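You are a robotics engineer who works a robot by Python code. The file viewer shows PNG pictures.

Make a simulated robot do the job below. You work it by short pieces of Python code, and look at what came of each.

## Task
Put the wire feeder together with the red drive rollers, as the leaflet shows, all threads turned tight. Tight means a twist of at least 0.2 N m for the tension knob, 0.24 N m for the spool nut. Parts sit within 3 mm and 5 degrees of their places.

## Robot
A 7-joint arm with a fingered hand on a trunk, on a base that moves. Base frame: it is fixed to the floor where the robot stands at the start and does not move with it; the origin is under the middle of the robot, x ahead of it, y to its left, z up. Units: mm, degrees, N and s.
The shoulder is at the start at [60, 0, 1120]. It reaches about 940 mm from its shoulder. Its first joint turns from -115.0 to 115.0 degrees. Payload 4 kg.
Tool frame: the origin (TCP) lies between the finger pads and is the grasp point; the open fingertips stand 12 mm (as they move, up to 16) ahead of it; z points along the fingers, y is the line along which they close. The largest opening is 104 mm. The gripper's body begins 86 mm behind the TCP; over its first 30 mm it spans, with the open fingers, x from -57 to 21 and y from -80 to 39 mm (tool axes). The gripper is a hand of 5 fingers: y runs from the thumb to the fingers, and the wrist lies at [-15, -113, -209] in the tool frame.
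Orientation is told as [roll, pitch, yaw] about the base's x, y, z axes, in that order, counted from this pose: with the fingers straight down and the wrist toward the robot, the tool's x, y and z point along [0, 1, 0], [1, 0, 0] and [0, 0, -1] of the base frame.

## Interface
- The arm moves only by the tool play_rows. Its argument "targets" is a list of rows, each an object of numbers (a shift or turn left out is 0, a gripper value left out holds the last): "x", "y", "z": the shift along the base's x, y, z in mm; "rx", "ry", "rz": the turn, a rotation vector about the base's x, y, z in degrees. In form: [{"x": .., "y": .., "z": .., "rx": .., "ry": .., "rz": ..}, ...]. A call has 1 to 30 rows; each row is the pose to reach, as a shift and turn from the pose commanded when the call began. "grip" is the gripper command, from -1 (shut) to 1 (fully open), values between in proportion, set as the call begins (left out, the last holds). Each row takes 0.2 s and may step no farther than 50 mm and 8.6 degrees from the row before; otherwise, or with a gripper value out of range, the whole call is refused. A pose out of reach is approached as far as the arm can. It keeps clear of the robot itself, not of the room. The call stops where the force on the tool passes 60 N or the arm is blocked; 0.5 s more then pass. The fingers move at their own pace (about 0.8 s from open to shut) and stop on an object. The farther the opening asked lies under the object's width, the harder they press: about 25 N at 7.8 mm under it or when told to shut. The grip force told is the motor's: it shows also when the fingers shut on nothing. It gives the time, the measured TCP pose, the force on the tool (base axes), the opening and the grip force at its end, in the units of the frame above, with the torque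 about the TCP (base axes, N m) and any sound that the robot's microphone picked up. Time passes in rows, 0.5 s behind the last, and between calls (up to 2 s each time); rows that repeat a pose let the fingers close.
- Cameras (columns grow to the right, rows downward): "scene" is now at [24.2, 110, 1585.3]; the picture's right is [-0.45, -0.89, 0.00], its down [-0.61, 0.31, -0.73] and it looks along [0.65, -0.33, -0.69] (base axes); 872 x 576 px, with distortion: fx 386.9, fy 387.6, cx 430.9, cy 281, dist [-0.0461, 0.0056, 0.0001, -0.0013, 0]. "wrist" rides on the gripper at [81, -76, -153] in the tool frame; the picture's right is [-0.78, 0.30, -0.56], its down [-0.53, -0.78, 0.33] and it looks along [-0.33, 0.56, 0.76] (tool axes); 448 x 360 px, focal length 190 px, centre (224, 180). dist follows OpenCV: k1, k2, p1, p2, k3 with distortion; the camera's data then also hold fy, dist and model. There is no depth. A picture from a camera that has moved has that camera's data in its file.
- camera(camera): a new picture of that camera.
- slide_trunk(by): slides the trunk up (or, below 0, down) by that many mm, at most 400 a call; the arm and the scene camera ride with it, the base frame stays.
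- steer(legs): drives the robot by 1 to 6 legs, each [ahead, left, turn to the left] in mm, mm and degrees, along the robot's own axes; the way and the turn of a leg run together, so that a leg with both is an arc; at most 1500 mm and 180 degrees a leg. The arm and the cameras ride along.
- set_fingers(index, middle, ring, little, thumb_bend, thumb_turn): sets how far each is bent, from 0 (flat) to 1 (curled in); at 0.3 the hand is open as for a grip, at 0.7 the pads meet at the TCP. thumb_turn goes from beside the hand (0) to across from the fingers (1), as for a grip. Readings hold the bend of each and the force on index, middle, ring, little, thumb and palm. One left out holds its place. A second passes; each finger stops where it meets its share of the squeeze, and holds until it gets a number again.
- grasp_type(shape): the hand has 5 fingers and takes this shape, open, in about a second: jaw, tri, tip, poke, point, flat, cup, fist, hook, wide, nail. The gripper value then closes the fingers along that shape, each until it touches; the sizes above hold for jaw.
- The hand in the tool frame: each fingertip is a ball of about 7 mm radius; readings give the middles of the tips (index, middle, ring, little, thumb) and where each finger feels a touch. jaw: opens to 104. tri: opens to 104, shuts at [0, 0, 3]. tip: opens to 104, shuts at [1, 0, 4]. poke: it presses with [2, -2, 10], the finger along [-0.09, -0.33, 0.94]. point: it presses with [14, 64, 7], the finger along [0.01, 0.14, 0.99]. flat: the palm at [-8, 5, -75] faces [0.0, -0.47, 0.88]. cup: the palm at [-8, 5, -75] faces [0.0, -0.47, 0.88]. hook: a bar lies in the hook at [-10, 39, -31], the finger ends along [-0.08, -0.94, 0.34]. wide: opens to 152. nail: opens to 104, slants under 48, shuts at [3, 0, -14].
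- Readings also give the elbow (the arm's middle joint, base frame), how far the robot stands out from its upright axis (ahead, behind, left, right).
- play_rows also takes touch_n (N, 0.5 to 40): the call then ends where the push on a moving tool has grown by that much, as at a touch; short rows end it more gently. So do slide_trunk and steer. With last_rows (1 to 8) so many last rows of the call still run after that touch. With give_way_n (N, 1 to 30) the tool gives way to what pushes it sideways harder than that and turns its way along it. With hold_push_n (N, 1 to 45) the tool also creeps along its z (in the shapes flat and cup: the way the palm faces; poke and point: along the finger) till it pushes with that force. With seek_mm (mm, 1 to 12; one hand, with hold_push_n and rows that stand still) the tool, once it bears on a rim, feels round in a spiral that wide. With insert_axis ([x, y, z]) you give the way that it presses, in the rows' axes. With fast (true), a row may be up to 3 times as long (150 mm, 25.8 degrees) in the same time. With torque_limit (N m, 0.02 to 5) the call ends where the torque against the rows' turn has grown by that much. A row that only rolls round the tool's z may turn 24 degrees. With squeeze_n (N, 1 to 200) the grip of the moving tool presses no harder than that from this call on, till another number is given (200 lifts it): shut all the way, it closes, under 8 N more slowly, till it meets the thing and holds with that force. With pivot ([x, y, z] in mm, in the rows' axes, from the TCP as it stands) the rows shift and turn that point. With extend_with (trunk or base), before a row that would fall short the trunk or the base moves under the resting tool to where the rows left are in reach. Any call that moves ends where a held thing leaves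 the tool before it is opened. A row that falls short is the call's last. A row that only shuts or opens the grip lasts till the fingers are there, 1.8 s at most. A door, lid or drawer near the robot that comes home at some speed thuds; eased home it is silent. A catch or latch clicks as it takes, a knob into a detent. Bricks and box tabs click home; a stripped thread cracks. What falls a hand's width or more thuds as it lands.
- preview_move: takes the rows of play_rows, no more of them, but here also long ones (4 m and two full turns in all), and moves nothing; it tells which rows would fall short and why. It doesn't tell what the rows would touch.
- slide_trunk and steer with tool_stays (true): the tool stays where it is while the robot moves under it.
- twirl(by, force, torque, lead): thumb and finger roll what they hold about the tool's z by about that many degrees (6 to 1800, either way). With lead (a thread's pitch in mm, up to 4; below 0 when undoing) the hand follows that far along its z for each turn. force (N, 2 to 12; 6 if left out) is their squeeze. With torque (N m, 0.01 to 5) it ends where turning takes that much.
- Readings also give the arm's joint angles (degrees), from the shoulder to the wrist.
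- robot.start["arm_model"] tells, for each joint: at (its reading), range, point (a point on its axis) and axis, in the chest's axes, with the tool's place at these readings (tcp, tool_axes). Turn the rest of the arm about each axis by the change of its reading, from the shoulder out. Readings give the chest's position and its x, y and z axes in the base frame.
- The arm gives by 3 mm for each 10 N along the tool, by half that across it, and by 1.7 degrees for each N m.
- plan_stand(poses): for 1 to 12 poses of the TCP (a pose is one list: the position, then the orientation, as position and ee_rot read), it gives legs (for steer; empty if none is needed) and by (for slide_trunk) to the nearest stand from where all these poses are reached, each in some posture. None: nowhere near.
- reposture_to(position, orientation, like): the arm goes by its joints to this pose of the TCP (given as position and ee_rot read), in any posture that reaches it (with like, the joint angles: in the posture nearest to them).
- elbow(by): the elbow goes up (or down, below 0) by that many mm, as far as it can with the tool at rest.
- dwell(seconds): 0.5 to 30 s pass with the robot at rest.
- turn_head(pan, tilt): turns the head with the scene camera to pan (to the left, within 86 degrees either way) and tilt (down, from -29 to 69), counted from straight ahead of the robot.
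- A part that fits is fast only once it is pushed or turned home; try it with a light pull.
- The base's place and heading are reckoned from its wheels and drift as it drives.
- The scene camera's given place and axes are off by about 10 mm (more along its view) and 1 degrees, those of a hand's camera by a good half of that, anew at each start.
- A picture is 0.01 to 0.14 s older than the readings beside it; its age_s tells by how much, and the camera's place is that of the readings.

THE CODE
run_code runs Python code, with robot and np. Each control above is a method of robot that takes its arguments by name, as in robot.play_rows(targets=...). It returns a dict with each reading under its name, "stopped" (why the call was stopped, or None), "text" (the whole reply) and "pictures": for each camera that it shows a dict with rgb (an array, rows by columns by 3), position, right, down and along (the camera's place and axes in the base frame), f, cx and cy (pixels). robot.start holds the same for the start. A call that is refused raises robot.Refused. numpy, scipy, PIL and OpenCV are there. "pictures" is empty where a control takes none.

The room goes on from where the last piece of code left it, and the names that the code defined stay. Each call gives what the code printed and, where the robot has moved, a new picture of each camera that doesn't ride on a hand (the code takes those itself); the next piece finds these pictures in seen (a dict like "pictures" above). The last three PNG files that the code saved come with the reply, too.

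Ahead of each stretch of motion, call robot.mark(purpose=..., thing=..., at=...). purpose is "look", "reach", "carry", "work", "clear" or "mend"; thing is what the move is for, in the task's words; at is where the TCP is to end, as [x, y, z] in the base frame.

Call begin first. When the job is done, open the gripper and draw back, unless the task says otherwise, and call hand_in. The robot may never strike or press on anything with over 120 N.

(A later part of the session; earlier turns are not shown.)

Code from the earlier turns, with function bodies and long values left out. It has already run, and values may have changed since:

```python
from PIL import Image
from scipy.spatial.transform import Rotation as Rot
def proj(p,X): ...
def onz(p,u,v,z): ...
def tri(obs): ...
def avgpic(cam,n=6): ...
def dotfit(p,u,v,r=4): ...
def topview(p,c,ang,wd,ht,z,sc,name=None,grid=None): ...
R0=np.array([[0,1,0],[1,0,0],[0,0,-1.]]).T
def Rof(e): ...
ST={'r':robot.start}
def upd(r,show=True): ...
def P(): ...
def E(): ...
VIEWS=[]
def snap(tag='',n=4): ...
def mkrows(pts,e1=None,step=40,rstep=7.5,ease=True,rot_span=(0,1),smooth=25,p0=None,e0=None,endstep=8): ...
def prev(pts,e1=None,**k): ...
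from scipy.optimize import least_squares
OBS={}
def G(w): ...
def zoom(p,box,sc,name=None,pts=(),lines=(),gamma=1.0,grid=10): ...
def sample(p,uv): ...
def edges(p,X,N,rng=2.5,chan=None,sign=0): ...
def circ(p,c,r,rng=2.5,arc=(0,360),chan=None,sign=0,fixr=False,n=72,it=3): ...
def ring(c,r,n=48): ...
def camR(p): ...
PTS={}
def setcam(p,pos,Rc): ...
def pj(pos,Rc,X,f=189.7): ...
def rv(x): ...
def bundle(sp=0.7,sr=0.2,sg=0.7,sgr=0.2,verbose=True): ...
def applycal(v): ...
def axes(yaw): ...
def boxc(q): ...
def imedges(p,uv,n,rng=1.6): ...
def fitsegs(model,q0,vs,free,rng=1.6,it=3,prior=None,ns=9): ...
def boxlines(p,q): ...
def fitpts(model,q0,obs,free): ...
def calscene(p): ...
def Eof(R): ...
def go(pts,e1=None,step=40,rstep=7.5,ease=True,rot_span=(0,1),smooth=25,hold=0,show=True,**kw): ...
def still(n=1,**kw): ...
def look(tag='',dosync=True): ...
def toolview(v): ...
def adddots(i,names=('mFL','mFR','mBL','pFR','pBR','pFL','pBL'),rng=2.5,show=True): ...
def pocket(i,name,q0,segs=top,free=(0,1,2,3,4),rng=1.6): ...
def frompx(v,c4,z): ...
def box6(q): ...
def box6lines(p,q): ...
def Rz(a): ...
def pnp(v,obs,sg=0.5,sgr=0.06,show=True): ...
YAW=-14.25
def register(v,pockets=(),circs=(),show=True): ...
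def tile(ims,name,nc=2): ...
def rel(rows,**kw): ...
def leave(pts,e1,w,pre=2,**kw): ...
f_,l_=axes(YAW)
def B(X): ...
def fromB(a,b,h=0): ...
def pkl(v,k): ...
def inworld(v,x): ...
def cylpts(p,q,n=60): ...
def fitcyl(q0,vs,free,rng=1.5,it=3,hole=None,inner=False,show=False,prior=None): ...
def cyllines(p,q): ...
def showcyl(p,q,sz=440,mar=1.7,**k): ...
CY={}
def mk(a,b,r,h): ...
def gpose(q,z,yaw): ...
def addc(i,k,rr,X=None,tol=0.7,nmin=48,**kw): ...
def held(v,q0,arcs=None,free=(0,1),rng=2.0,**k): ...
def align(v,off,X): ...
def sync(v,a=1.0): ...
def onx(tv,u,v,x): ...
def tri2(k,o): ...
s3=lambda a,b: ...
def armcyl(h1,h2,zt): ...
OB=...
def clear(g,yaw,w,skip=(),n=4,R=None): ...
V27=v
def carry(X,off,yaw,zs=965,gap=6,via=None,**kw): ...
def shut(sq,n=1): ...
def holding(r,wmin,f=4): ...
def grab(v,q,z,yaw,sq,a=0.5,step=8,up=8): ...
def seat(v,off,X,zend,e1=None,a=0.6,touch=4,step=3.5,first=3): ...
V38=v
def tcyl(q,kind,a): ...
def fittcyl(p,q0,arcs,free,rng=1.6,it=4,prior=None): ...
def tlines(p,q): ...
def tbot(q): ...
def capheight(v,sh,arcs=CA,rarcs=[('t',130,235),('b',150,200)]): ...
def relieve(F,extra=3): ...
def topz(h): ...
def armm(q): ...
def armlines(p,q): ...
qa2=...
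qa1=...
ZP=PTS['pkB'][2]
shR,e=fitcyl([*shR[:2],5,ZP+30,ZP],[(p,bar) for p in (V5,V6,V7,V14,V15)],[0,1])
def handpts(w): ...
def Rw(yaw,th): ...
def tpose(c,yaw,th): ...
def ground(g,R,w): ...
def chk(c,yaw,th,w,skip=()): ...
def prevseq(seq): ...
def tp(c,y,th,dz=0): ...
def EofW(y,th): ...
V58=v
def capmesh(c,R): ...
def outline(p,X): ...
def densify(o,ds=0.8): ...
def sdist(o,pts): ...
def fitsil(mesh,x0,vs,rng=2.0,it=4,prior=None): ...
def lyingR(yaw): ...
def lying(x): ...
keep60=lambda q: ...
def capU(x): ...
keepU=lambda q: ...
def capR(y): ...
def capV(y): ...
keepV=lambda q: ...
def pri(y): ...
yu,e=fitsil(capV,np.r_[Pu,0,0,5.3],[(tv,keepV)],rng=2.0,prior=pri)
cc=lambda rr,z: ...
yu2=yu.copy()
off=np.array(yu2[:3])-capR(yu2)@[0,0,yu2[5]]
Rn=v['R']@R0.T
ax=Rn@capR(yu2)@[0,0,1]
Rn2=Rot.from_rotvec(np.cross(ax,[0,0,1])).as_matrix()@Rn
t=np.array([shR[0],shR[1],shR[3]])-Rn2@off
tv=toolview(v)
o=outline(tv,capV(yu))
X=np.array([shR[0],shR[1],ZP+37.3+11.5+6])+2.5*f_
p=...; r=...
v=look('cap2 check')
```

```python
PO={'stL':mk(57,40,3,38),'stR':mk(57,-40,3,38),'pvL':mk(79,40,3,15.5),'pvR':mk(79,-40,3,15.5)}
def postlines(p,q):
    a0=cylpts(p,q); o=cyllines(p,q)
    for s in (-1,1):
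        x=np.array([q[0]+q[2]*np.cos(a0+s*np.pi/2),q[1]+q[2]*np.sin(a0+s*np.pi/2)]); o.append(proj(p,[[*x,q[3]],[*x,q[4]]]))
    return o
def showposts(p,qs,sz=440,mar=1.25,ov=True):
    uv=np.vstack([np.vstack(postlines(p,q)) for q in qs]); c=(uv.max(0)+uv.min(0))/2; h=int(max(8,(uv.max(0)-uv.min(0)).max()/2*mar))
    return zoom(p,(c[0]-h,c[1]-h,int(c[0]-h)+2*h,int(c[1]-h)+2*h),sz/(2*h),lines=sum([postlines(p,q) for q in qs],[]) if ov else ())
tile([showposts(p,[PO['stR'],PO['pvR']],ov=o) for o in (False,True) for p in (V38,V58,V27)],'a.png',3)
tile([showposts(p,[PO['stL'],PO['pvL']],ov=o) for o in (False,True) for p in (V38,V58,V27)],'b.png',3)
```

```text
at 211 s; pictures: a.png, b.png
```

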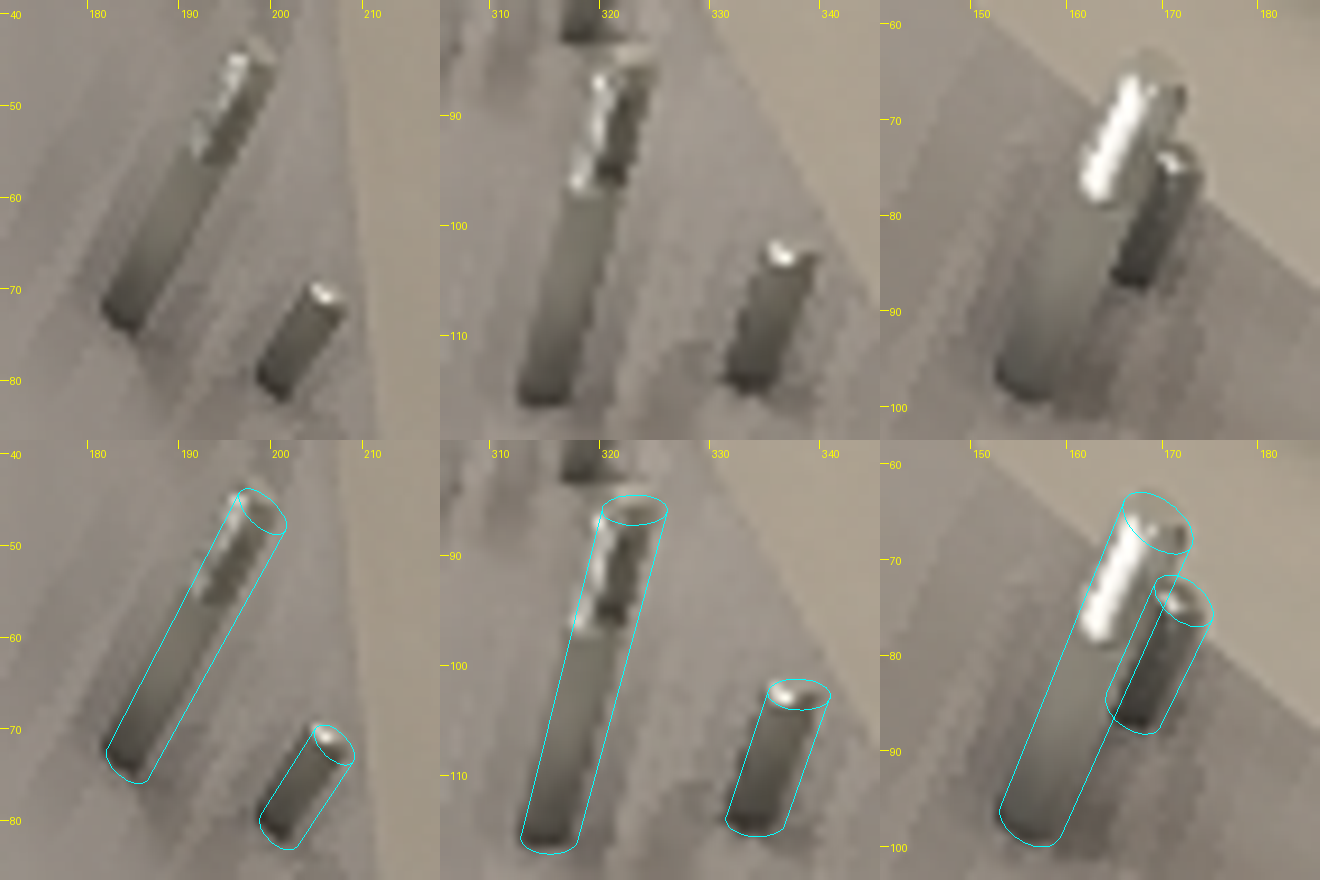

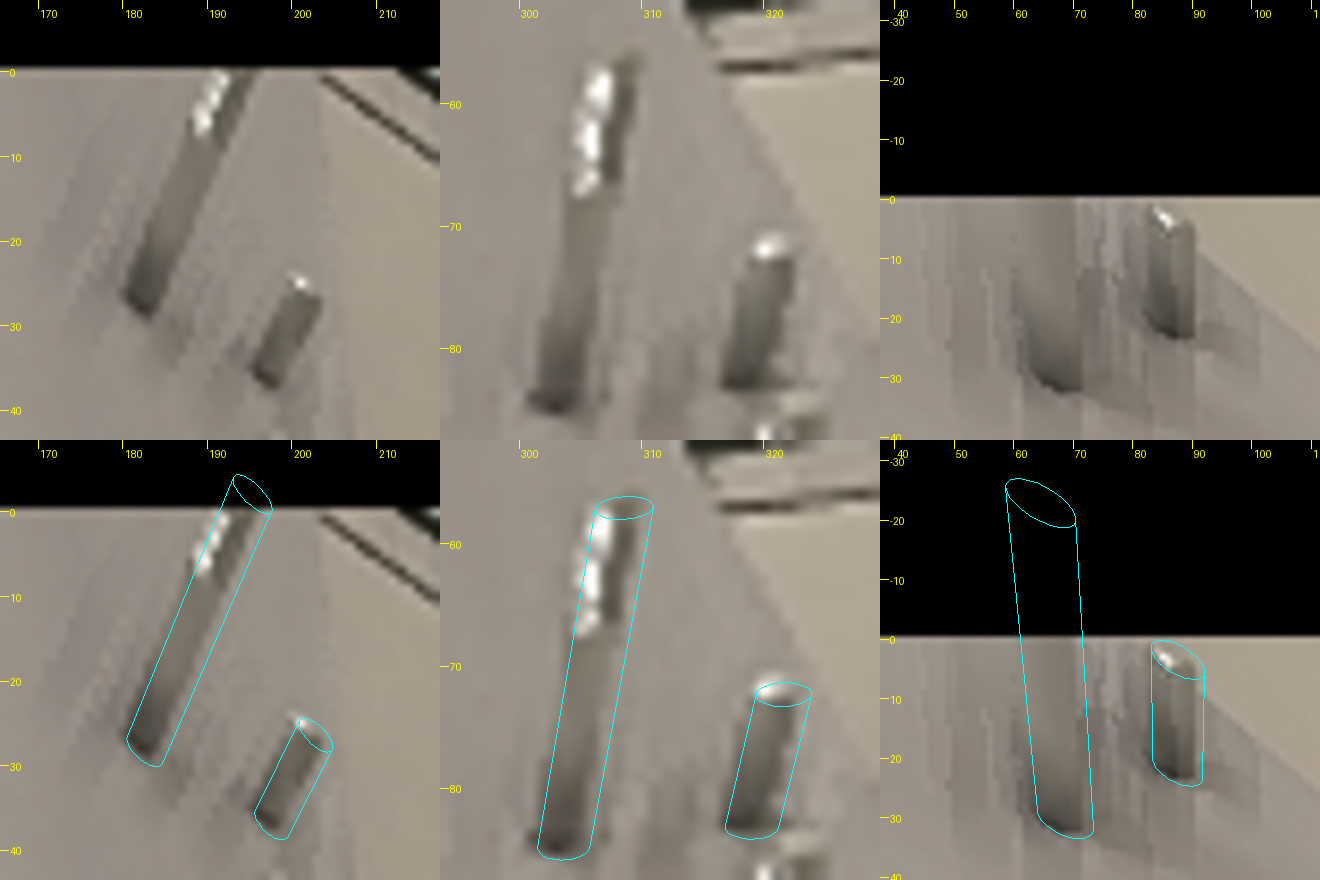

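```python
print(P(),E(),ST.keys())
print(OB.keys())
print(PTS.keys()); print(CY.keys()); print(PO)
```

```text
crop (p, box, sc, name)
ray (p, u, v)
proj (p, X)
onz (p, u, v, z)
tri (obs)
avgpic (cam, n=6)
dotfit (p, u, v, r=4)
topview (p, c, ang, wd, ht, z, sc, name=None, grid=None)
Rof (e)
upd (r, show=True)
P ()
E ()
snap (tag='', n=4)
mkrows (pts, e1=None, step=40, rstep=7.5, ease=True, rot_span=(0, 1), smooth=25, p0=None, e0=None, endstep=8)
go (pts, e1=None, step=40, rstep=7.5, ease=True, rot_span=(0, 1), smooth=25, hold=0, show=True, **kw)
prev (pts, e1=None, **k)
G (w)
zoom (p, box, sc, name=None, pts=(), lines=(), gamma=1.0, grid=10)
sample (p, uv)
edges (p, X, N, rng=2.5, chan=None, sign=0)
circ (p, c, r, rng=2.5, arc=(0, 360), chan=None, sign=0, fixr=False, n=72, it=3)
ring (c, r, n=48)
camR (p)
setcam (p, pos, Rc)
pj (pos, Rc, X, f=189.7)
rv (x)
bundle (sp=0.7, sr=0.2, sg=0.7, sgr=0.2, verbose=True)
applycal (v)
axes (yaw)
boxc (q)
imedges (p, uv, n, rng=1.6)
fitsegs (model, q0, vs, free, rng=1.6, it=3, prior=None, ns=9)
boxlines (p, q)
fitpts (model, q0, obs, free)
calscene (p)
Eof (R)
sync (v, a=1.0)
still (n=1, **kw)
look (tag='', dosync=True)
toolview (v)
adddots (i, names=('mFL', 'mFR', 'mBL', 'pFR', 'pBR', 'pFL', 'pBL'), rng=2.5, show=True)
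pocket (i, name, q0, segs=[('tBL', 'tBR'), ('tBR', 'tFR'), ('tFR', 'tFL'), ('tFL', 'tBL')], free=(0, 1, 2, 3, 4), rng=1.6)
frompx (v, c4, z)
box6 (q)
box6lines (p, q)
Rz (a)
pnp (v, obs, sg=0.5, sgr=0.06, show=True)
register (v, pockets=(), circs=(), show=True)
tile (ims, name, nc=2)
rel (rows, **kw)
B (X)
fromB (a, b, h=0)
pkl (v, k)
Rw (yaw, th)
inworld (v, x)
cylpts (p, q, n=60)
fitcyl (q0, vs, free, rng=1.5, it=3, hole=None, inner=False, show=False, prior=None)
cyllines (p, q)
showcyl (p, q, sz=440, mar=1.7, **k)
mk (a, b, r, h)
gpose (q, z, yaw)
addc (i, k, rr, X=None, tol=0.7, nmin=48, **kw)
held (v, q0, arcs=None, free=(0, 1), rng=2.0, **k)
align (v, off, X)
onx (tv, u, v, x)
tri2 (k, o)
s3 (a, b)
handpts (w)
armcyl (h1, h2, zt)
clear (g, yaw, w, skip=(), n=4, R=None)
grab (v, q, z, yaw, sq, a=0.5, step=8, up=8)
carry (X, off, yaw, zs=965, gap=6, via=None, **kw)
shut (sq, n=1)
holding (r, wmin, f=4)
seat (v, off, X, zend, e1=None, a=0.6, touch=4, step=3.5, first=3)
tcyl (q, kind, a)
fittcyl (p, q0, arcs, free, rng=1.6, it=4, prior=None)
tlines (p, q)
tbot (q)
capheight (v, sh, arcs=[('t', -100, 80), ('b', 110, 185)], rarcs=[('t', 130, 235), ('b', 150, 200)])
relieve (F, extra=3)
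topz (h)
armm (q)
armlines (p, q)
_hp (w)
tpose (c, yaw, th)
ground (g, R, w)
chk (c, yaw, th, w, skip=())
prevseq (seq)
tp (c, y, th, dz=0)
EofW (y, th)
capmesh (c, R)
outline (p, X)
densify (o, ds=0.8)
sdist (o, pts)
fitsil (mesh, x0, vs, rng=2.0, it=4, prior=None)
lyingR (yaw)
lying (x)
keep60 (q)
cc (rr, z)
capU (x)
keepU (q)
capR (y)
capV (y)
keepV (q)
pri (y)
postlines (p, q)
showposts (p, qs, sz=440, mar=1.25, ov=True)
[540.6  83.4 947.3] [ -0.2   0.1 -14.2] dict_keys(['r', 'C', 'CE'])
dict_keys(['grey1', 'grey2', 'blue1', 'blue2', 'nut', 'spr1', 'spr2', 'washer', 'k1', 'k2', 'spool', 'arm1', 'arm2', 'ribs', 'plate', 'gW', 'gB', 'gG', 'shL', 'stL', 'pvL', 'shR', 'stR', 'pvR', 'ctrl', 'ribsp1', 'ribsp2', 'rollL', 'rollR', 'capL'])
dict_keys(['mFL', 'mFR', 'mBL', 'pFR', 'pBR', 'pFL', 'pBL', 'a1h1', 'a1h2', 'a2h1', 'a2h2', 'cap1', 'cap2', 'blue1', 'red1', 'red2', 'grey1', 'grey2', 'spoolY', 'k1h', 'k2h', 'pkG', 'pkB', 'pkW'])
dict_keys(['sp1', 'sp2', 'red1', 'red2', 'grey1', 'grey2', 'cap1', 'cap2'])
{'stL': array([633.6, 142.2,   3. , 947.7, 909.7]), 'stR': array([613.9,  64.7,   3. , 947.7, 909.7]), 'pvL': array([654.9, 136.8,   3. , 925.2, 909.7]), 'pvR': array([635.2,  59.3,   3. , 925.2, 909.7])}
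at 211 s; pictures: none, as the robot has not moved
```

```python
ps=robot.camera(camera='scene')['pictures']['scene']
Image.fromarray(ps['rgb']).resize((1308,864),Image.BICUBIC).save('s.png')
```

```text
at 211 s; pictures: s.png
```

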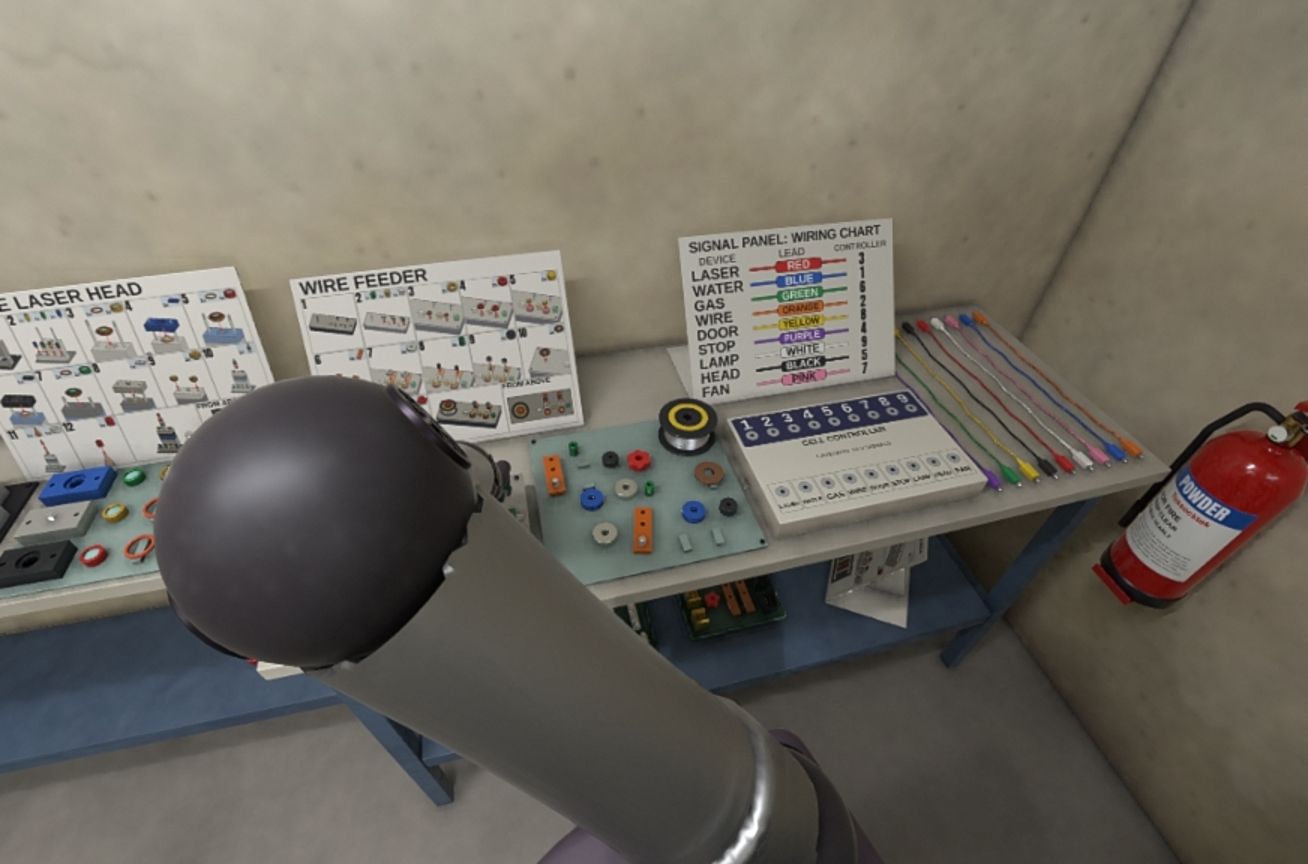

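```python
for i,v in enumerate(VIEWS): print(i,v.get('tag'),np.round(v['T'],0),np.round(Eof(v['R']),0))
qs=[mk(56.3,40,2.7,38.5),mk(56.3,-40,2.7,38.5),mk(78.3,40,2.5,15.5),mk(78.3,-40,2.5,15.5)]
ims=[showposts(VIEWS[i],qs,sz=600,ov=False) for i in (38,58,55,27)]
tile(ims,'a.png')
Image.fromarray(VIEWS[67]['rgb']).resize((1120,900),Image.BICUBIC).save('b.png')
```

```text
0 start [ 372. -303. 1230.] [ 0.  0. -0.]
1 way1 [ 540. -151. 1060.] [ -0.  -0. -13.]
2 hover green [ 678. -167.  946.] [  0.   0. -13.]
3 at green open [ 675. -167.  887.] [ -0.  -0. -18.]
4 green held [ 675. -167.  887.] [ -0.  -0. -18.]
5 green over pocket [549.  40. 948.] [ -0.  -0. -15.]
6 green 3 above [549.  40. 933.] [ -0.  -0. -14.]
7 green in? [549.  42. 924.] [ -0.  -0. -15.]
8 green pressed [549.  42. 922.] [  0.  -1. -15.]
9 hover brass [ 651. -218.  928.] [  0.   0. -10.]
10 brass held [ 650. -218.  887.] [ -0.  -0. -10.]
11 brass over pocket [567. 118. 943.] [  0.  -0. -23.]
12 brass 3 above [567. 114. 933.] [ -2.   0. -10.]
13 brass in? [568. 116. 924.] [ -1.  -0. -12.]
14 at white [489. -11. 889.] [ -0.   0. -19.]
15 white over pocket [588. 196. 934.] [  0.  -0. -14.]
16 white in? [589. 196. 930.] [ -0.  -0. -15.]
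17 white in? [590. 197. 923.] [ -0.  -0. -15.]
18 hover sp1 [ 434. -178.  910.] [  0.   0. -74.]
19 at sp1 [ 432. -176.  881.] [ -0.  -0. -74.]
20 sp1 held [ 432. -176.  881.] [ -0.  -0. -74.]
21 sp1 over shaft [558. 161. 951.] [  0.  -0. -14.]
22 sp1 on? [561. 163. 922.] [  0.   0. -14.]
23 hover sp2 [ 420. -227.  899.] [ -0.  -0. -74.]
24 sp2 held [ 421. -227.  880.] [ -0.  -0. -74.]
25 sp2 over shaft [540.  86. 950.] [ -0.  -0. -14.]
26 sp2 on? [540.  85. 922.] [  0.  -0. -15.]
27 hover red1 [528. -32. 896.] [  0.   0. -14.]
28 red1 held [528. -32. 877.] [  0.  -0. -14.]
29 red1 over shaft [559. 162. 954.] [ -0.  -0. -14.]
30 hover red1 again [530. -32. 898.] [ -0.  -0. -14.]
31 red1 held [527. -32. 879.] [ -0.   0. -14.]
32 red1 over shaft [563. 161. 959.] [  0.  -0. -14.]
33 red1 on? [561. 162. 930.] [  0.  -0. -14.]
34 hover red2 [ 546. -222.  899.] [  0.  -0. -14.]
35 red2 held [ 547. -223.  877.] [  0.  -0. -14.]
36 red2 over shaft [541.  82. 955.] [  0.  -0. -14.]
37 red2 on? [541.  83. 929.] [ -0.   0. -14.]
38 hover cap1 [ 611. -104.  905.] [-0.  0. 48.]
39 cap1 held [ 611. -103.  879.] [-0.  0. 48.]
40 cap1 over shaft [557. 163. 959.] [ -0.  -0. -14.]
41 cap1 on? [560. 161. 942.] [  0.  -0. -14.]
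42 cap1 pressed [561. 161. 941.] [  1.  -1. -14.]
43 cap1 pulled [560. 161. 941.] [  0.  -0. -14.]
44 cap1 pulled [560. 162. 945.] [  0.  -0. -14.]
45 over cap1 [561. 161. 960.] [ -0.  -0. -14.]
46 touch cap [561. 162. 958.] [ -0.   0. -14.]
47 cap1 top pressed [563. 162. 956.] [  1.  -1. -14.]
48 relieved [560. 162. 961.] [ -0.   0. -14.]
49 over green [552.  38. 945.] [  0.  -0. -14.]
50 green top pressed [552.  42. 942.] [  1.  -0. -14.]
51 hover cap2 [ 409. -272.  904.] [ -0.  -0. -45.]
52 cap2 held [ 411. -271.  880.] [ -0.  -0. -45.]
53 cap2 over shaft [ 470. -115.  982.] [  0.  -0. -29.]
54 after drop [ 470. -115.  982.] [  0.   0. -29.]
55 hover cap2 again [ 460. -179.  903.] [ 0. -0. 54.]
56 tilted at cap [ 459. -176.  891.] [-45.  -0.  57.]
57 cap pinched tilted [ 462. -176.  878.] [-45.  -0.  57.]
58 cap on side, above mat [474. -29. 890.] [45. -0. 62.]
59 cap set on side [474. -29. 877.] [45. -0. 62.]
60 cap released on side [473. -28. 878.] [45.  0. 62.]
61 swung over [471. -30. 879.] [-50.  -0.  65.]
62 cap pinched 2 [471. -30. 878.] [-50.  -0.  65.]
63 cap2 over shaft, leaning [538.  80. 961.] [ 40.   0. -14.]
64 cap2 on? [542.  82. 940.] [ 41.  -3. -14.]
65 over cap2 [543.  82. 963.] [  0.  -0. -14.]
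66 relieved [543.  82. 960.] [  0.  -0. -14.]
67 cap2 check [541.  84. 946.] [ -0.   0. -14.]
at 211 s; pictures: a.png, b.png
```

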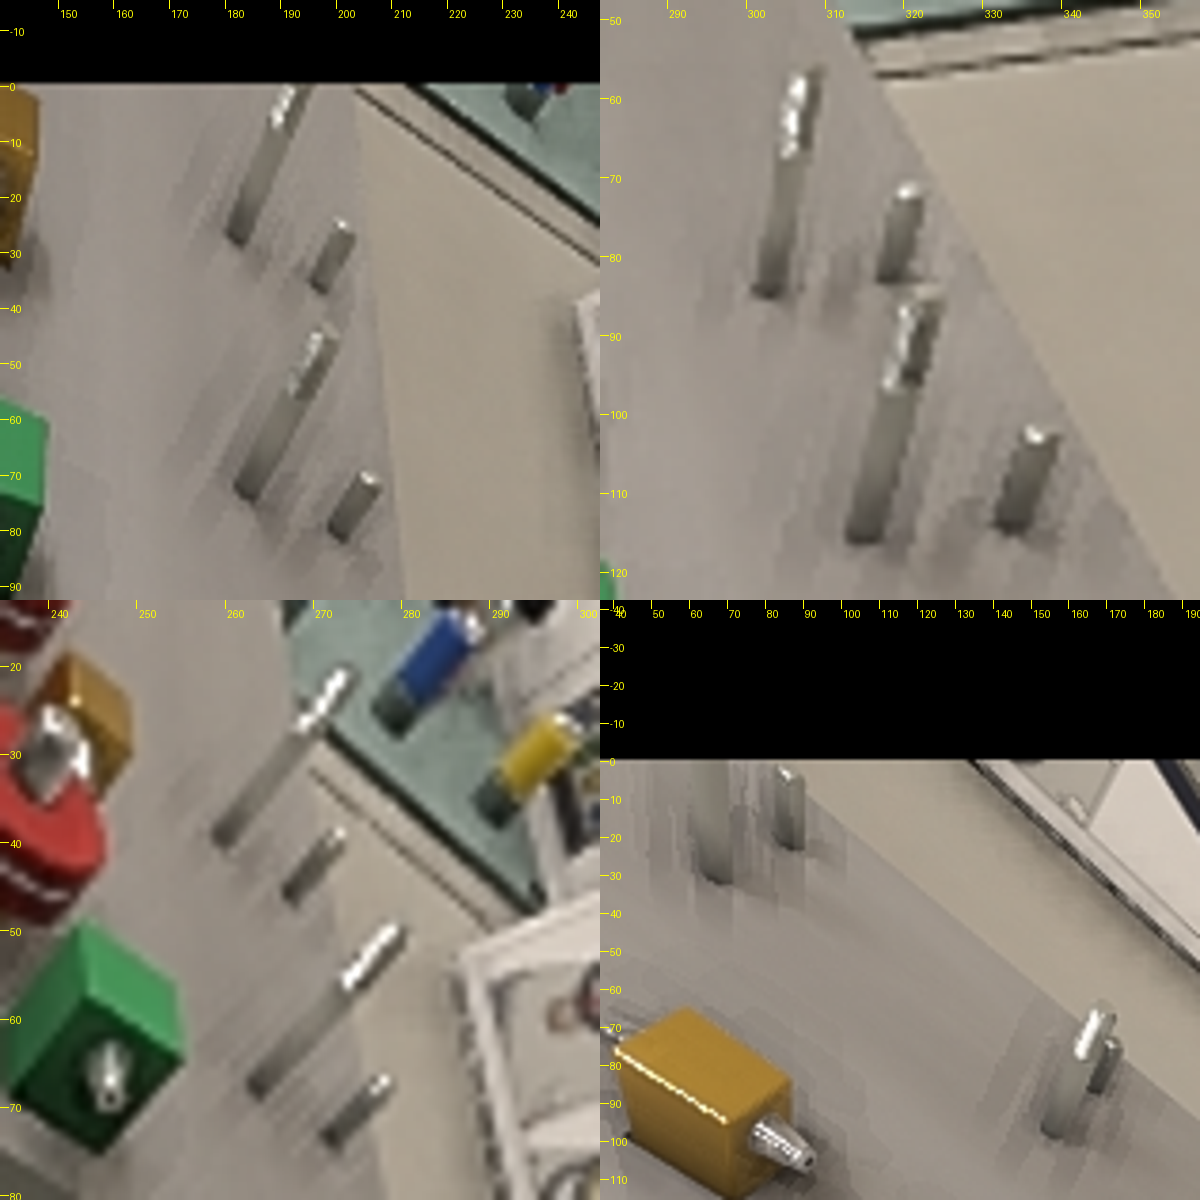

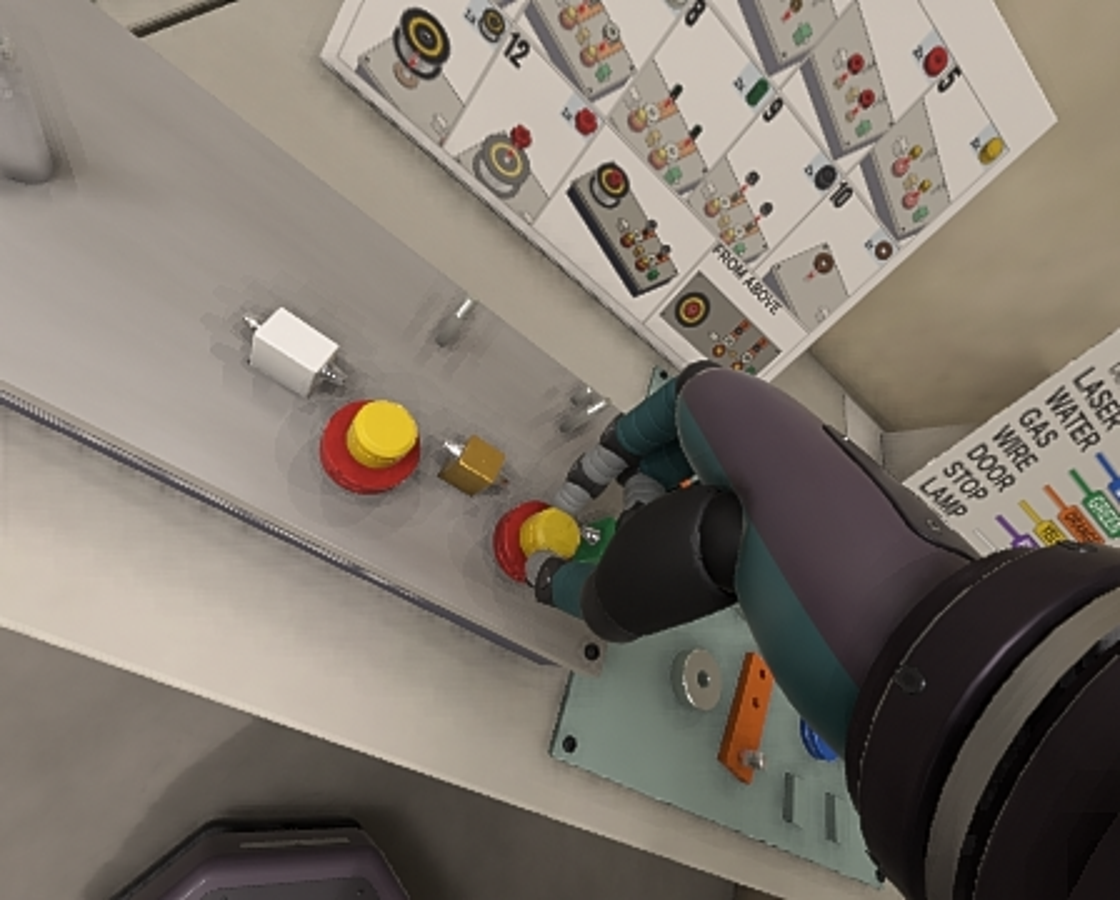

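```python
def fitpost(q0,vs,free=(0,1,2),h=(2,22),rng=1.8,it=4,base=True,prior=None,ns=10):
    q=np.array(q0,float); free=list(free)
    def pts(q,p):
        a0=cylpts(p,q); o=[]
        for s in (-1,1):
            x=np.array([q[0]+q[2]*np.cos(a0+s*np.pi/2),q[1]+q[2]*np.sin(a0+s*np.pi/2)])
            o.append(np.array([[*x,q[4]+z] for z in np.linspace(h[0],h[1],ns)]))
        if base:
            a=a0+np.radians(np.linspace(150,210,4)); o.append(np.stack([q[0]+q[2]*np.cos(a),q[1]+q[2]*np.sin(a),q[4]+0*a],1))
        return o
    for k in range(it):
        data=[]
        for p in vs:
            for j,X in enumerate(pts(q,p)):
                uv=proj(p,X); d=np.gradient(uv,axis=0); n=np.stack([-d[:,1],d[:,0]],1); n/=np.linalg.norm(n,axis=1)[:,None]
                e,m=imedges(p,uv,n,rng if k==0 else 1.2)
                ok=(m>2)&(uv[:,0]>2)&(uv[:,1]>2)&(uv[:,0]<445)&(uv[:,1]<357)
                data.append((p,j,n,e,ok))
        def res(x):
            qq=q.copy(); qq[free]=x
            o=[((proj(p,pts(qq,p)[j])-e)*n).sum(1)[ok] for p,j,n,e,ok in data]
            if prior: o.append(np.atleast_1d(prior(qq)))
            return np.concatenate(o)
        s=least_squares(res,q[free],loss='cauchy',f_scale=0.3); q[free]=s.x
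    return q,round(float(np.median(np.abs(s.fun))),2)
np.set_printoptions(precision=2,suppress=True)
names=['stL','stR','pvL','pvR']
for n,q,h in zip(names,qs,[(2,22),(2,22),(2,13),(2,13)]):
    for ids in [(38,),(58,),(55,),(27,),(38,58,55),(38,58,55,27,14,30)]:
        try:
            qq,e=fitpost(q,[VIEWS[i] for i in ids],h=h); print(n,ids,B([qq[0],qq[1],ZP]),qq[2],e)
        except Exception as ex: print(n,ids,ex)
print([k for (j,k) in OBS if j in (38,58,55)])
```

```text
stL (38,) [56.03 41.01  0.  ] 2.8911369652902263 0.09
stL (58,) [56.18 40.86  0.  ] 2.7219714394988737 0.1
stL (55,) [56.08 41.3   0.  ] 2.827915362158225 0.02
stL (27,) [56.61 40.91  0.  ] 2.950238730532474 0.2
stL (38, 58, 55) [56.07 41.08  0.  ] 2.8281230576431406 0.1
stL (38, 58, 55, 27, 14, 30) [55.86 40.07  0.  ] 2.8271890055614946 0.2
stR (38,) [ 56.23 -39.07   0.  ] 2.9288807145108766 0.05
stR (58,) [ 56.55 -38.99   0.  ] 2.9274798893774294 0.1
stR (55,) [ 56.43 -38.92   0.  ] 2.847405641990091 0.08
stR (27,) [ 56.76 -39.63   0.  ] 2.992857251165302 0.1
stR (38, 58, 55) [ 56.36 -39.01   0.  ] 2.907487332902907 0.1
stR (38, 58, 55, 27, 14, 30) [ 56.1  -39.83   0.  ] 2.893010284363684 0.2
pvL (38,) [78.01 41.1   0.  ] 2.845887280608313 0.09
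pvL (58,) [78.37 41.58  0.  ] 2.898925619286071 0.1
pvL (55,) [78.07 41.53  0.  ] 2.7880087001003435 0.05
pvL (27,) [78.76 40.71  0.  ] 2.7434211882517534 0.01
pvL (38, 58, 55) [78.15 41.45  0.  ] 2.8590683624386055 0.1
pvL (38, 58, 55, 27, 14, 30) [77.77 39.98  0.  ] 2.7395816177649652 0.24
pvR (38,) [ 78.26 -38.57   0.  ] 2.9553787248393366 0.08
pvR (58,) [ 78.37 -39.48   0.  ] 2.8922863783083264 0.18
pvR (55,) [ 78.58 -38.15   0.  ] 2.633193413156242 0.01
pvR (27,) [ 78.22 -40.31   0.  ] 2.0511987239640637 0.13
pvR (38, 58, 55) [ 78.4  -38.67   0.  ] 2.874106386645942 0.2
pvR (38, 58, 55, 27, 14, 30) [ 77.78 -40.52   0.  ] 2.1793138615968277 0.37
['pFR', 'pBR', 'grey2', 'a1h2', 'blue1', 'a2h1', 'a2h2', 'mFL', 'grey1', 'a2h2', 'mFL', 'pFR', 'pBR', 'a2h2']
at 211 s; pictures: none, as the robot has not moved
```

```python
qs=[mk(56.2,40.5,2.9,38.5),mk(56.2,-39.5,2.9,38.5),mk(78.2,40.5,2.9,15.5),mk(78.2,-39.5,2.9,15.5)]
for ids in [(5,),(11,),(15,),(21,),(25,),(32,),(36,),(49,),(14,),(27,),(30,),(54,)]:
    o=[]
    for n,q,h in zip(names,qs,[(2,22),(2,22),(2,13),(2,13)]):
        try:
            f_0=q.copy()
            qq,e=fitpost(q,[VIEWS[i] for i in ids],h=h,base=False,prior=lambda z:[5*(B([z[0],z[1],ZP])[0]-B([q[0],q[1],ZP])[0]),2*(z[2]-2.9)])
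            o.append((n,round(B([qq[0],qq[1],ZP])[1],2),round(qq[2],2),e))
        except Exception as ex: o.append((n,None))
    print(ids,[k for (j,k) in OBS if j==ids[0]],o)
ims=[showposts(VIEWS[i],qs,sz=600,ov=True) for i in (5,21,14,27)]
tile(ims,'a.png')
```

```text
(5,) ['mFL', 'pFR', 'pBR', 'pkG', 'pkB', 'pkW', 'grey1'] [('stL', np.float64(39.97), np.float64(2.94), 0.13), ('stR', np.float64(-40.0), np.float64(2.91), 0.18), ('pvL', np.float64(41.35), np.float64(3.43), 0.1), ('pvR', np.float64(-42.0), np.float64(3.1), 0.11)]
(11,) ['mFL', 'pFR', 'pkW'] [('stL', np.float64(40.23), np.float64(2.92), 0.1), ('stR', np.float64(-38.17), np.float64(4.46), 0.26), ('pvL', np.float64(39.82), np.float64(2.94), 0.1), ('pvR', np.float64(-35.4), np.float64(2.42), 0.16)]
(15,) ['mFL', 'pFL', 'pBL'] [('stL', np.float64(42.44), np.float64(2.31), 0.64), ('stR', np.float64(-41.18), np.float64(1.64), 0.34), ('pvL', np.float64(38.38), np.float64(3.53), 0.16), ('pvR', np.float64(-39.57), np.float64(2.91), 0.61)]
(21,) ['mFL', 'pFR', 'pBL'] [('stL', np.float64(40.05), np.float64(2.95), 0.11), ('stR', np.float64(-37.94), np.float64(-0.01), 0.35), ('pvL', np.float64(41.13), np.float64(1.89), 0.2), ('pvR', np.float64(-38.32), np.float64(5.02), 0.29)]
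(25,) ['mFL', 'mBL', 'pFR'] [('stL', np.float64(40.82), np.float64(2.42), 0.15), ('stR', np.float64(-39.94), np.float64(3.03), 0.1), ('pvL', np.float64(40.3), np.float64(1.3), 0.18), ('pvR', np.float64(-38.75), np.float64(1.96), 0.22)]
(32,) [] [('stL', np.float64(40.11), np.float64(2.81), 0.19), ('stR', np.float64(-37.8), np.float64(0.02), 0.28), ('pvL', np.float64(41.45), np.float64(2.0), 0.11), ('pvR', np.float64(-39.29), np.float64(3.42), 0.26)]
(36,) [] [('stL', np.float64(39.75), np.float64(2.73), 0.18), ('stR', np.float64(-40.26), np.float64(3.0), 0.15), ('pvL', np.float64(39.03), np.float64(2.93), 0.24), ('pvR', np.float64(-38.91), np.float64(1.87), 0.11)]
(49,) ['mFL', 'mBL', 'pFR', 'pBR'] [('stL', np.float64(40.73), np.float64(2.98), 0.11), ('stR', np.float64(-39.4), np.float64(2.91), 0.1), ('pvL', np.float64(41.49), np.float64(2.83), 0.24), ('pvR', np.float64(-41.09), np.float64(3.11), 0.1)]
(14,) ['mFL', 'pFR', 'a1h1', 'a1h2'] [('stL', np.float64(39.85), np.float64(3.11), 0.1), ('stR', np.float64(-39.85), np.float64(2.93), 0.2), ('pvL', np.float64(40.21), np.float64(2.9), 0.0), ('pvR', np.float64(-39.42), np.float64(3.36), 0.1)]
(27,) ['mFL', 'pFR', 'pBR', 'a1h1', 'a1h2'] [('stL', np.float64(40.68), np.float64(3.0), 0.29), ('stR', np.float64(-38.96), np.float64(3.74), 0.25), ('pvL', np.float64(40.31), np.float64(2.73), 0.0), ('pvR', np.float64(-38.65), np.float64(3.69), 0.1)]
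(30,) [] [('stL', np.float64(39.8), np.float64(2.73), 0.25), ('stR', np.float64(-39.97), np.float64(2.88), 0.1), ('pvL', np.float64(39.79), np.float64(2.73), 0.1), ('pvR', np.float64(-38.89), np.float64(3.68), 0.14)]
(54,) ['mFL', 'mBL', 'pFR', 'pBR', 'a2h1', 'a2h2', 'grey1', 'grey2', 'a1h1', 'a1h2', 'k1h'] [('stL', np.float64(40.5), np.float64(2.9), 0.0), ('stR', np.float64(-39.74), np.float64(3.01), 0.16), ('pvL', np.float64(40.5), np.float64(2.9), 0.0), ('pvR', np.float64(-40.32), np.float64(2.71), 0.2)]
at 211 s; pictures: a.png
```

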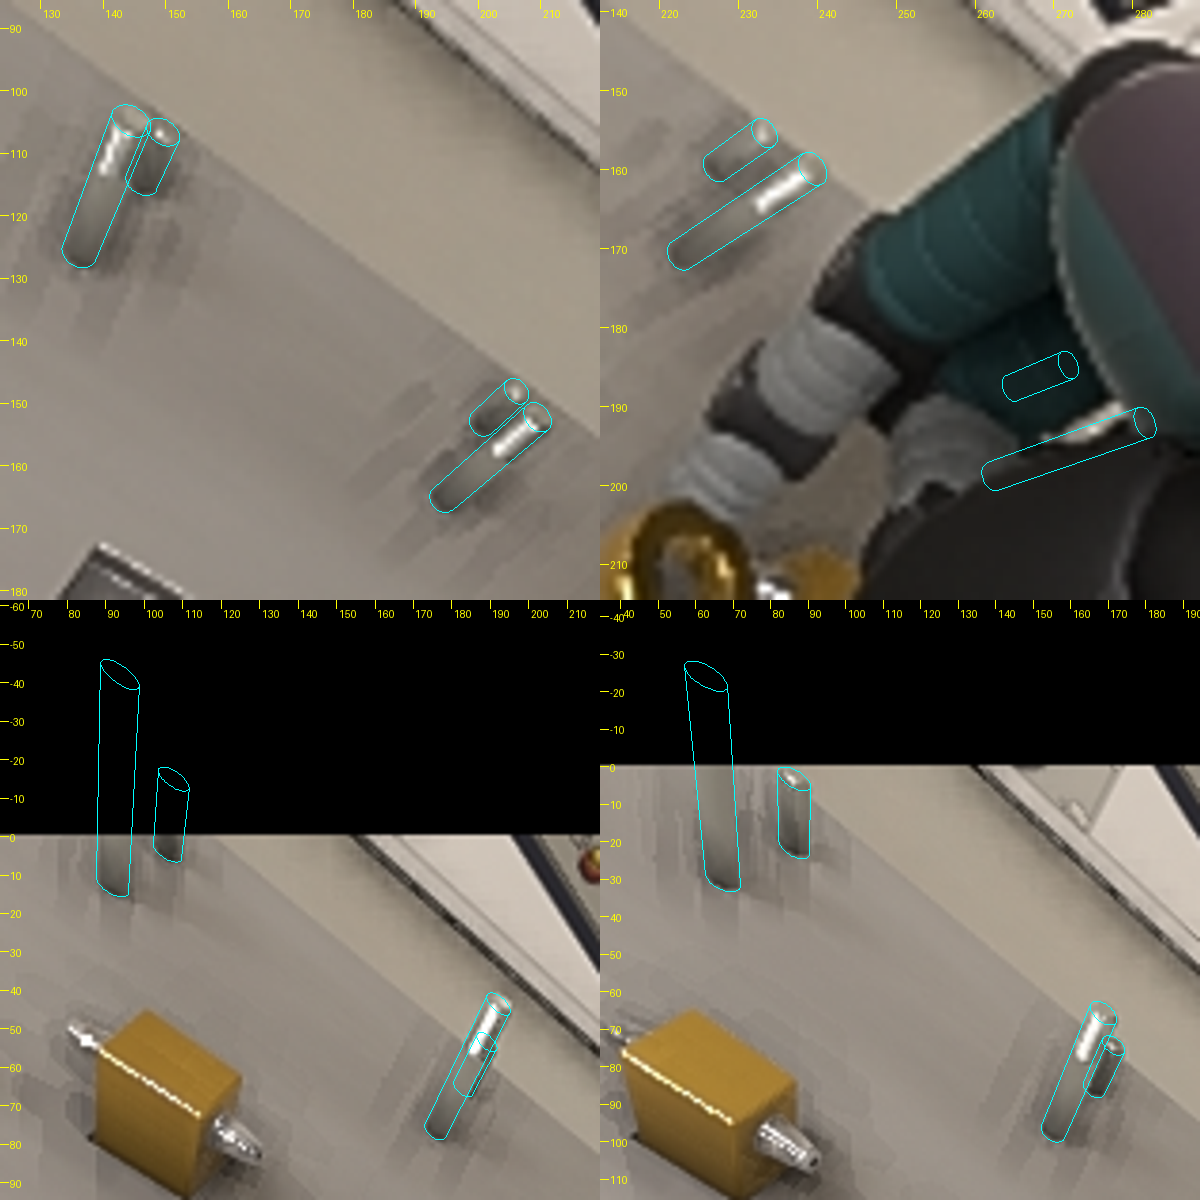

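```python
PO={'stL':mk(56.2,40,3,38),'stR':mk(56.2,-40,3,38),'pvL':mk(78.2,40,3,15),'pvR':mk(78.2,-40,3,15)}
for k,q in PO.items(): OB[k]=[(q[0],q[1],3,q[3])]
OB['capR']=[(541.0,83.1,11,ZP+37)]
print(OB['capL'],OB['ribs'],qa1,qa2)
topview(VIEWS[54],(640,-80),YAW,140,140,874,5,'a.png')
topview(VIEWS[38],(640,-80),YAW,140,140,874,5,'b.png')
f1,l1=axes(qa1[2]); g1=np.array([qa1[0],qa1[1],0])-33*f1+[0,0,882.3]
print(g1,clear(g1,YAW-90,42,skip=('arm1',),n=6))
for s,lat in (('L',40),('R',-40)):
    g=fromB(78.2-33,lat,12.3); print(s,g,clear(g,YAW-90,40,skip=('plate',),n=6))
print(prevseq([(ST['C']+[0,0,35],Rz(YAW)),(g1+[0,0,60],Rz(YAW-90)),(g1,Rz(YAW-90)),(g1+[0,0,90],Rz(YAW-90)),(fromB(45,40,60),Rz(YAW-90)),(fromB(45,40,12),Rz(YAW-90))]))
print(ST['r']['joint angles'])
```

```text
[(np.float64(560.7742728324948), np.float64(160.76346407003726), 11, np.float64(946.6908916063716))] [(np.float64(640.0849084733234), np.float64(-114.30055451779934), 5, np.float64(872.6205340087002)), (np.float64(641.5618282314973), np.float64(-108.48516905955881), 5, np.float64(872.6205340087002)), (np.float64(643.0387479896713), np.float64(-102.66978360131829), 5, np.float64(872.6205340087002)), (np.float64(593.5405891836224), np.float64(-102.55959129962208), 5, np.float64(873.7142853481903)), (np.float64(595.0175089417963), np.float64(-96.74420584138156), 5, np.float64(873.7142853481903)), (np.float64(596.4944286999703), np.float64(-90.92882038314103), 5, np.float64(873.7142853481903))] [666.62 -63.92 -14.19 880.79  12.94  10.    69.14   8.  ] [ 507.38 -149.47  -28.35  873.35   12.88   10.     68.98    8.  ]
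[634.62 -55.82 882.3 ] [(10.3, 'plate', 'thumb'), (13.5, 'ribs', 'index'), (29.6, 'k1', 'index'), (35.6, 'blue1', 'index'), (35.8, 'spr1', 'index'), (48.9, 'stR', 'wrist')]
L [622.17 145.15 921.99] [(10.4, 'stL', 'middle'), (15.2, 'capL', 'little'), (20.5, 'stR', 'index'), (23.7, 'gB', 'ring'), (24.4, 'shL', 'little'), (24.7, 'rollL', 'ring')]
R [602.48  67.61 921.99] [(10.4, 'stR', 'middle'), (15.2, 'capR', 'little'), (22.6, 'gG', 'ring'), (24.4, 'shR', 'little'), (24.7, 'rollR', 'ring'), (24.8, 'gB', 'thumb')]
every row is in reach
fingertips at the last pose, as now bent (base frame): [[619.0, 130.0, 919.0], [615.0, 149.0, 982.0], [600.0, 156.0, 988.0], [588.0, 159.0, 993.0], [627.0, 161.0, 920.0]]
[-49.7, 34.4, -42.8, 114.1, 27.7, 7.4, 6.7]
at 211 s; pictures: scene, a.png, b.png
```

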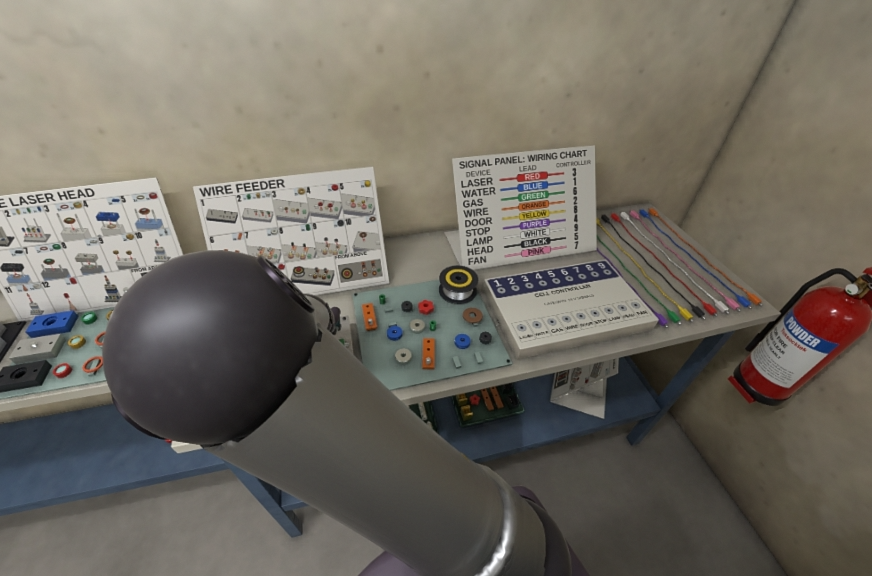

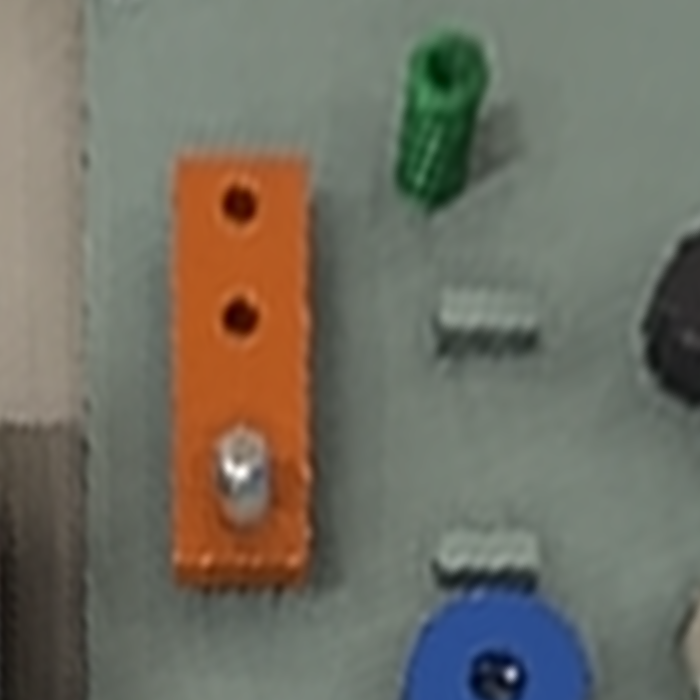

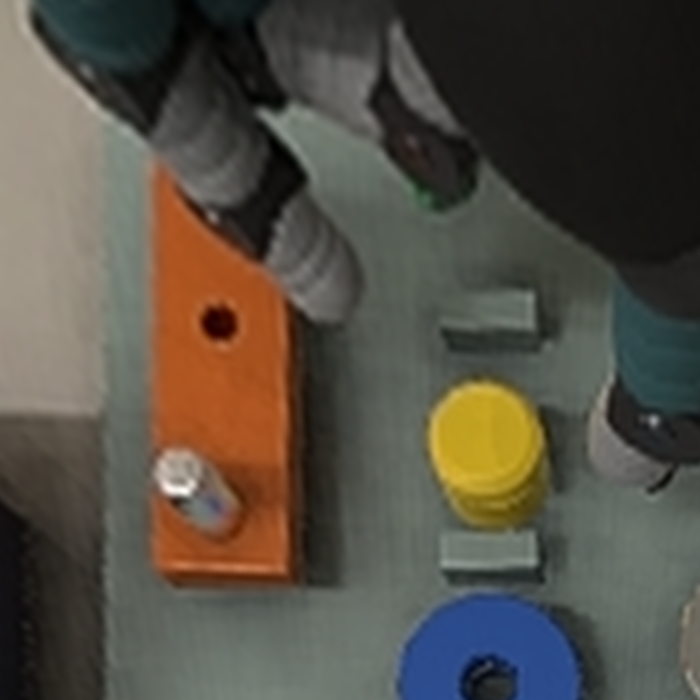

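```python
g1=gpose(g1,882.3,YAW-90)
robot.mark(purpose='reach',thing='first orange arm',at=[float(a) for a in g1])
c=ST['C']
r=leave([[c[0],c[1],985],[g1[0]-15,g1[1]+22,985],[g1[0],g1[1],940],[g1[0],g1[1],903]],[0,0,YAW-90],42,pre=2,rot_span=(0.1,0.8))
v=look('hover arm1'); V68=v
register(v,circs=[('a1h1',3.4),('a1h2',3.4),('blue1',17.6),('grey1',17.6),('k1h',3.3)])
zoom(v,(0,0,448,360),2.5,'a.png',lines=armlines(v,[666.8,-63.7,-14.2,881.8,13,10,69,8]),grid=20)
```

```text
t 217.6 pos [636.4, -56.4, 903.7] rot [-0.2, -0.1, -104.1] F [-0.6, 0.5, -0.4] T [0.03, 0.0, 0.0] w 43.3 gf 0.1 ff [0.0, 0.0, 0.1, 0.0, 0.0, 0.0] stop None
   >> joints allow a turn about the tool's z of: [60.0, -260.0]
view 68 hover arm1 T [636.21 -56.05 903.55] E [  -0.09   -0.14 -104.09] cmd [634.94 -55.8  903.  ] [   0.      0.   -104.25] read-cam [ 0.39 -0.71  0.29] tips [[-0.6, 27.8, 3.8], [0.1, -28.8, 2.7]]
  using ['mFL', 'mBL', 'pFR', 'pBR', 'a1h1', 'a1h2', 'k1h']
  pnp T [636.26 -56.26 902.89] E [   0.01   -0.17 -104.07] T-cmd [ 1.32 -0.46 -0.11] res [0.1, -0.1, -0.1, -0.0, -0.1, -0.0, 0.0, -0.2, -0.1, 0.1, 0.0, 0.1, 0.1, 0.3]
at 218 s; pictures: scene, a.png
```

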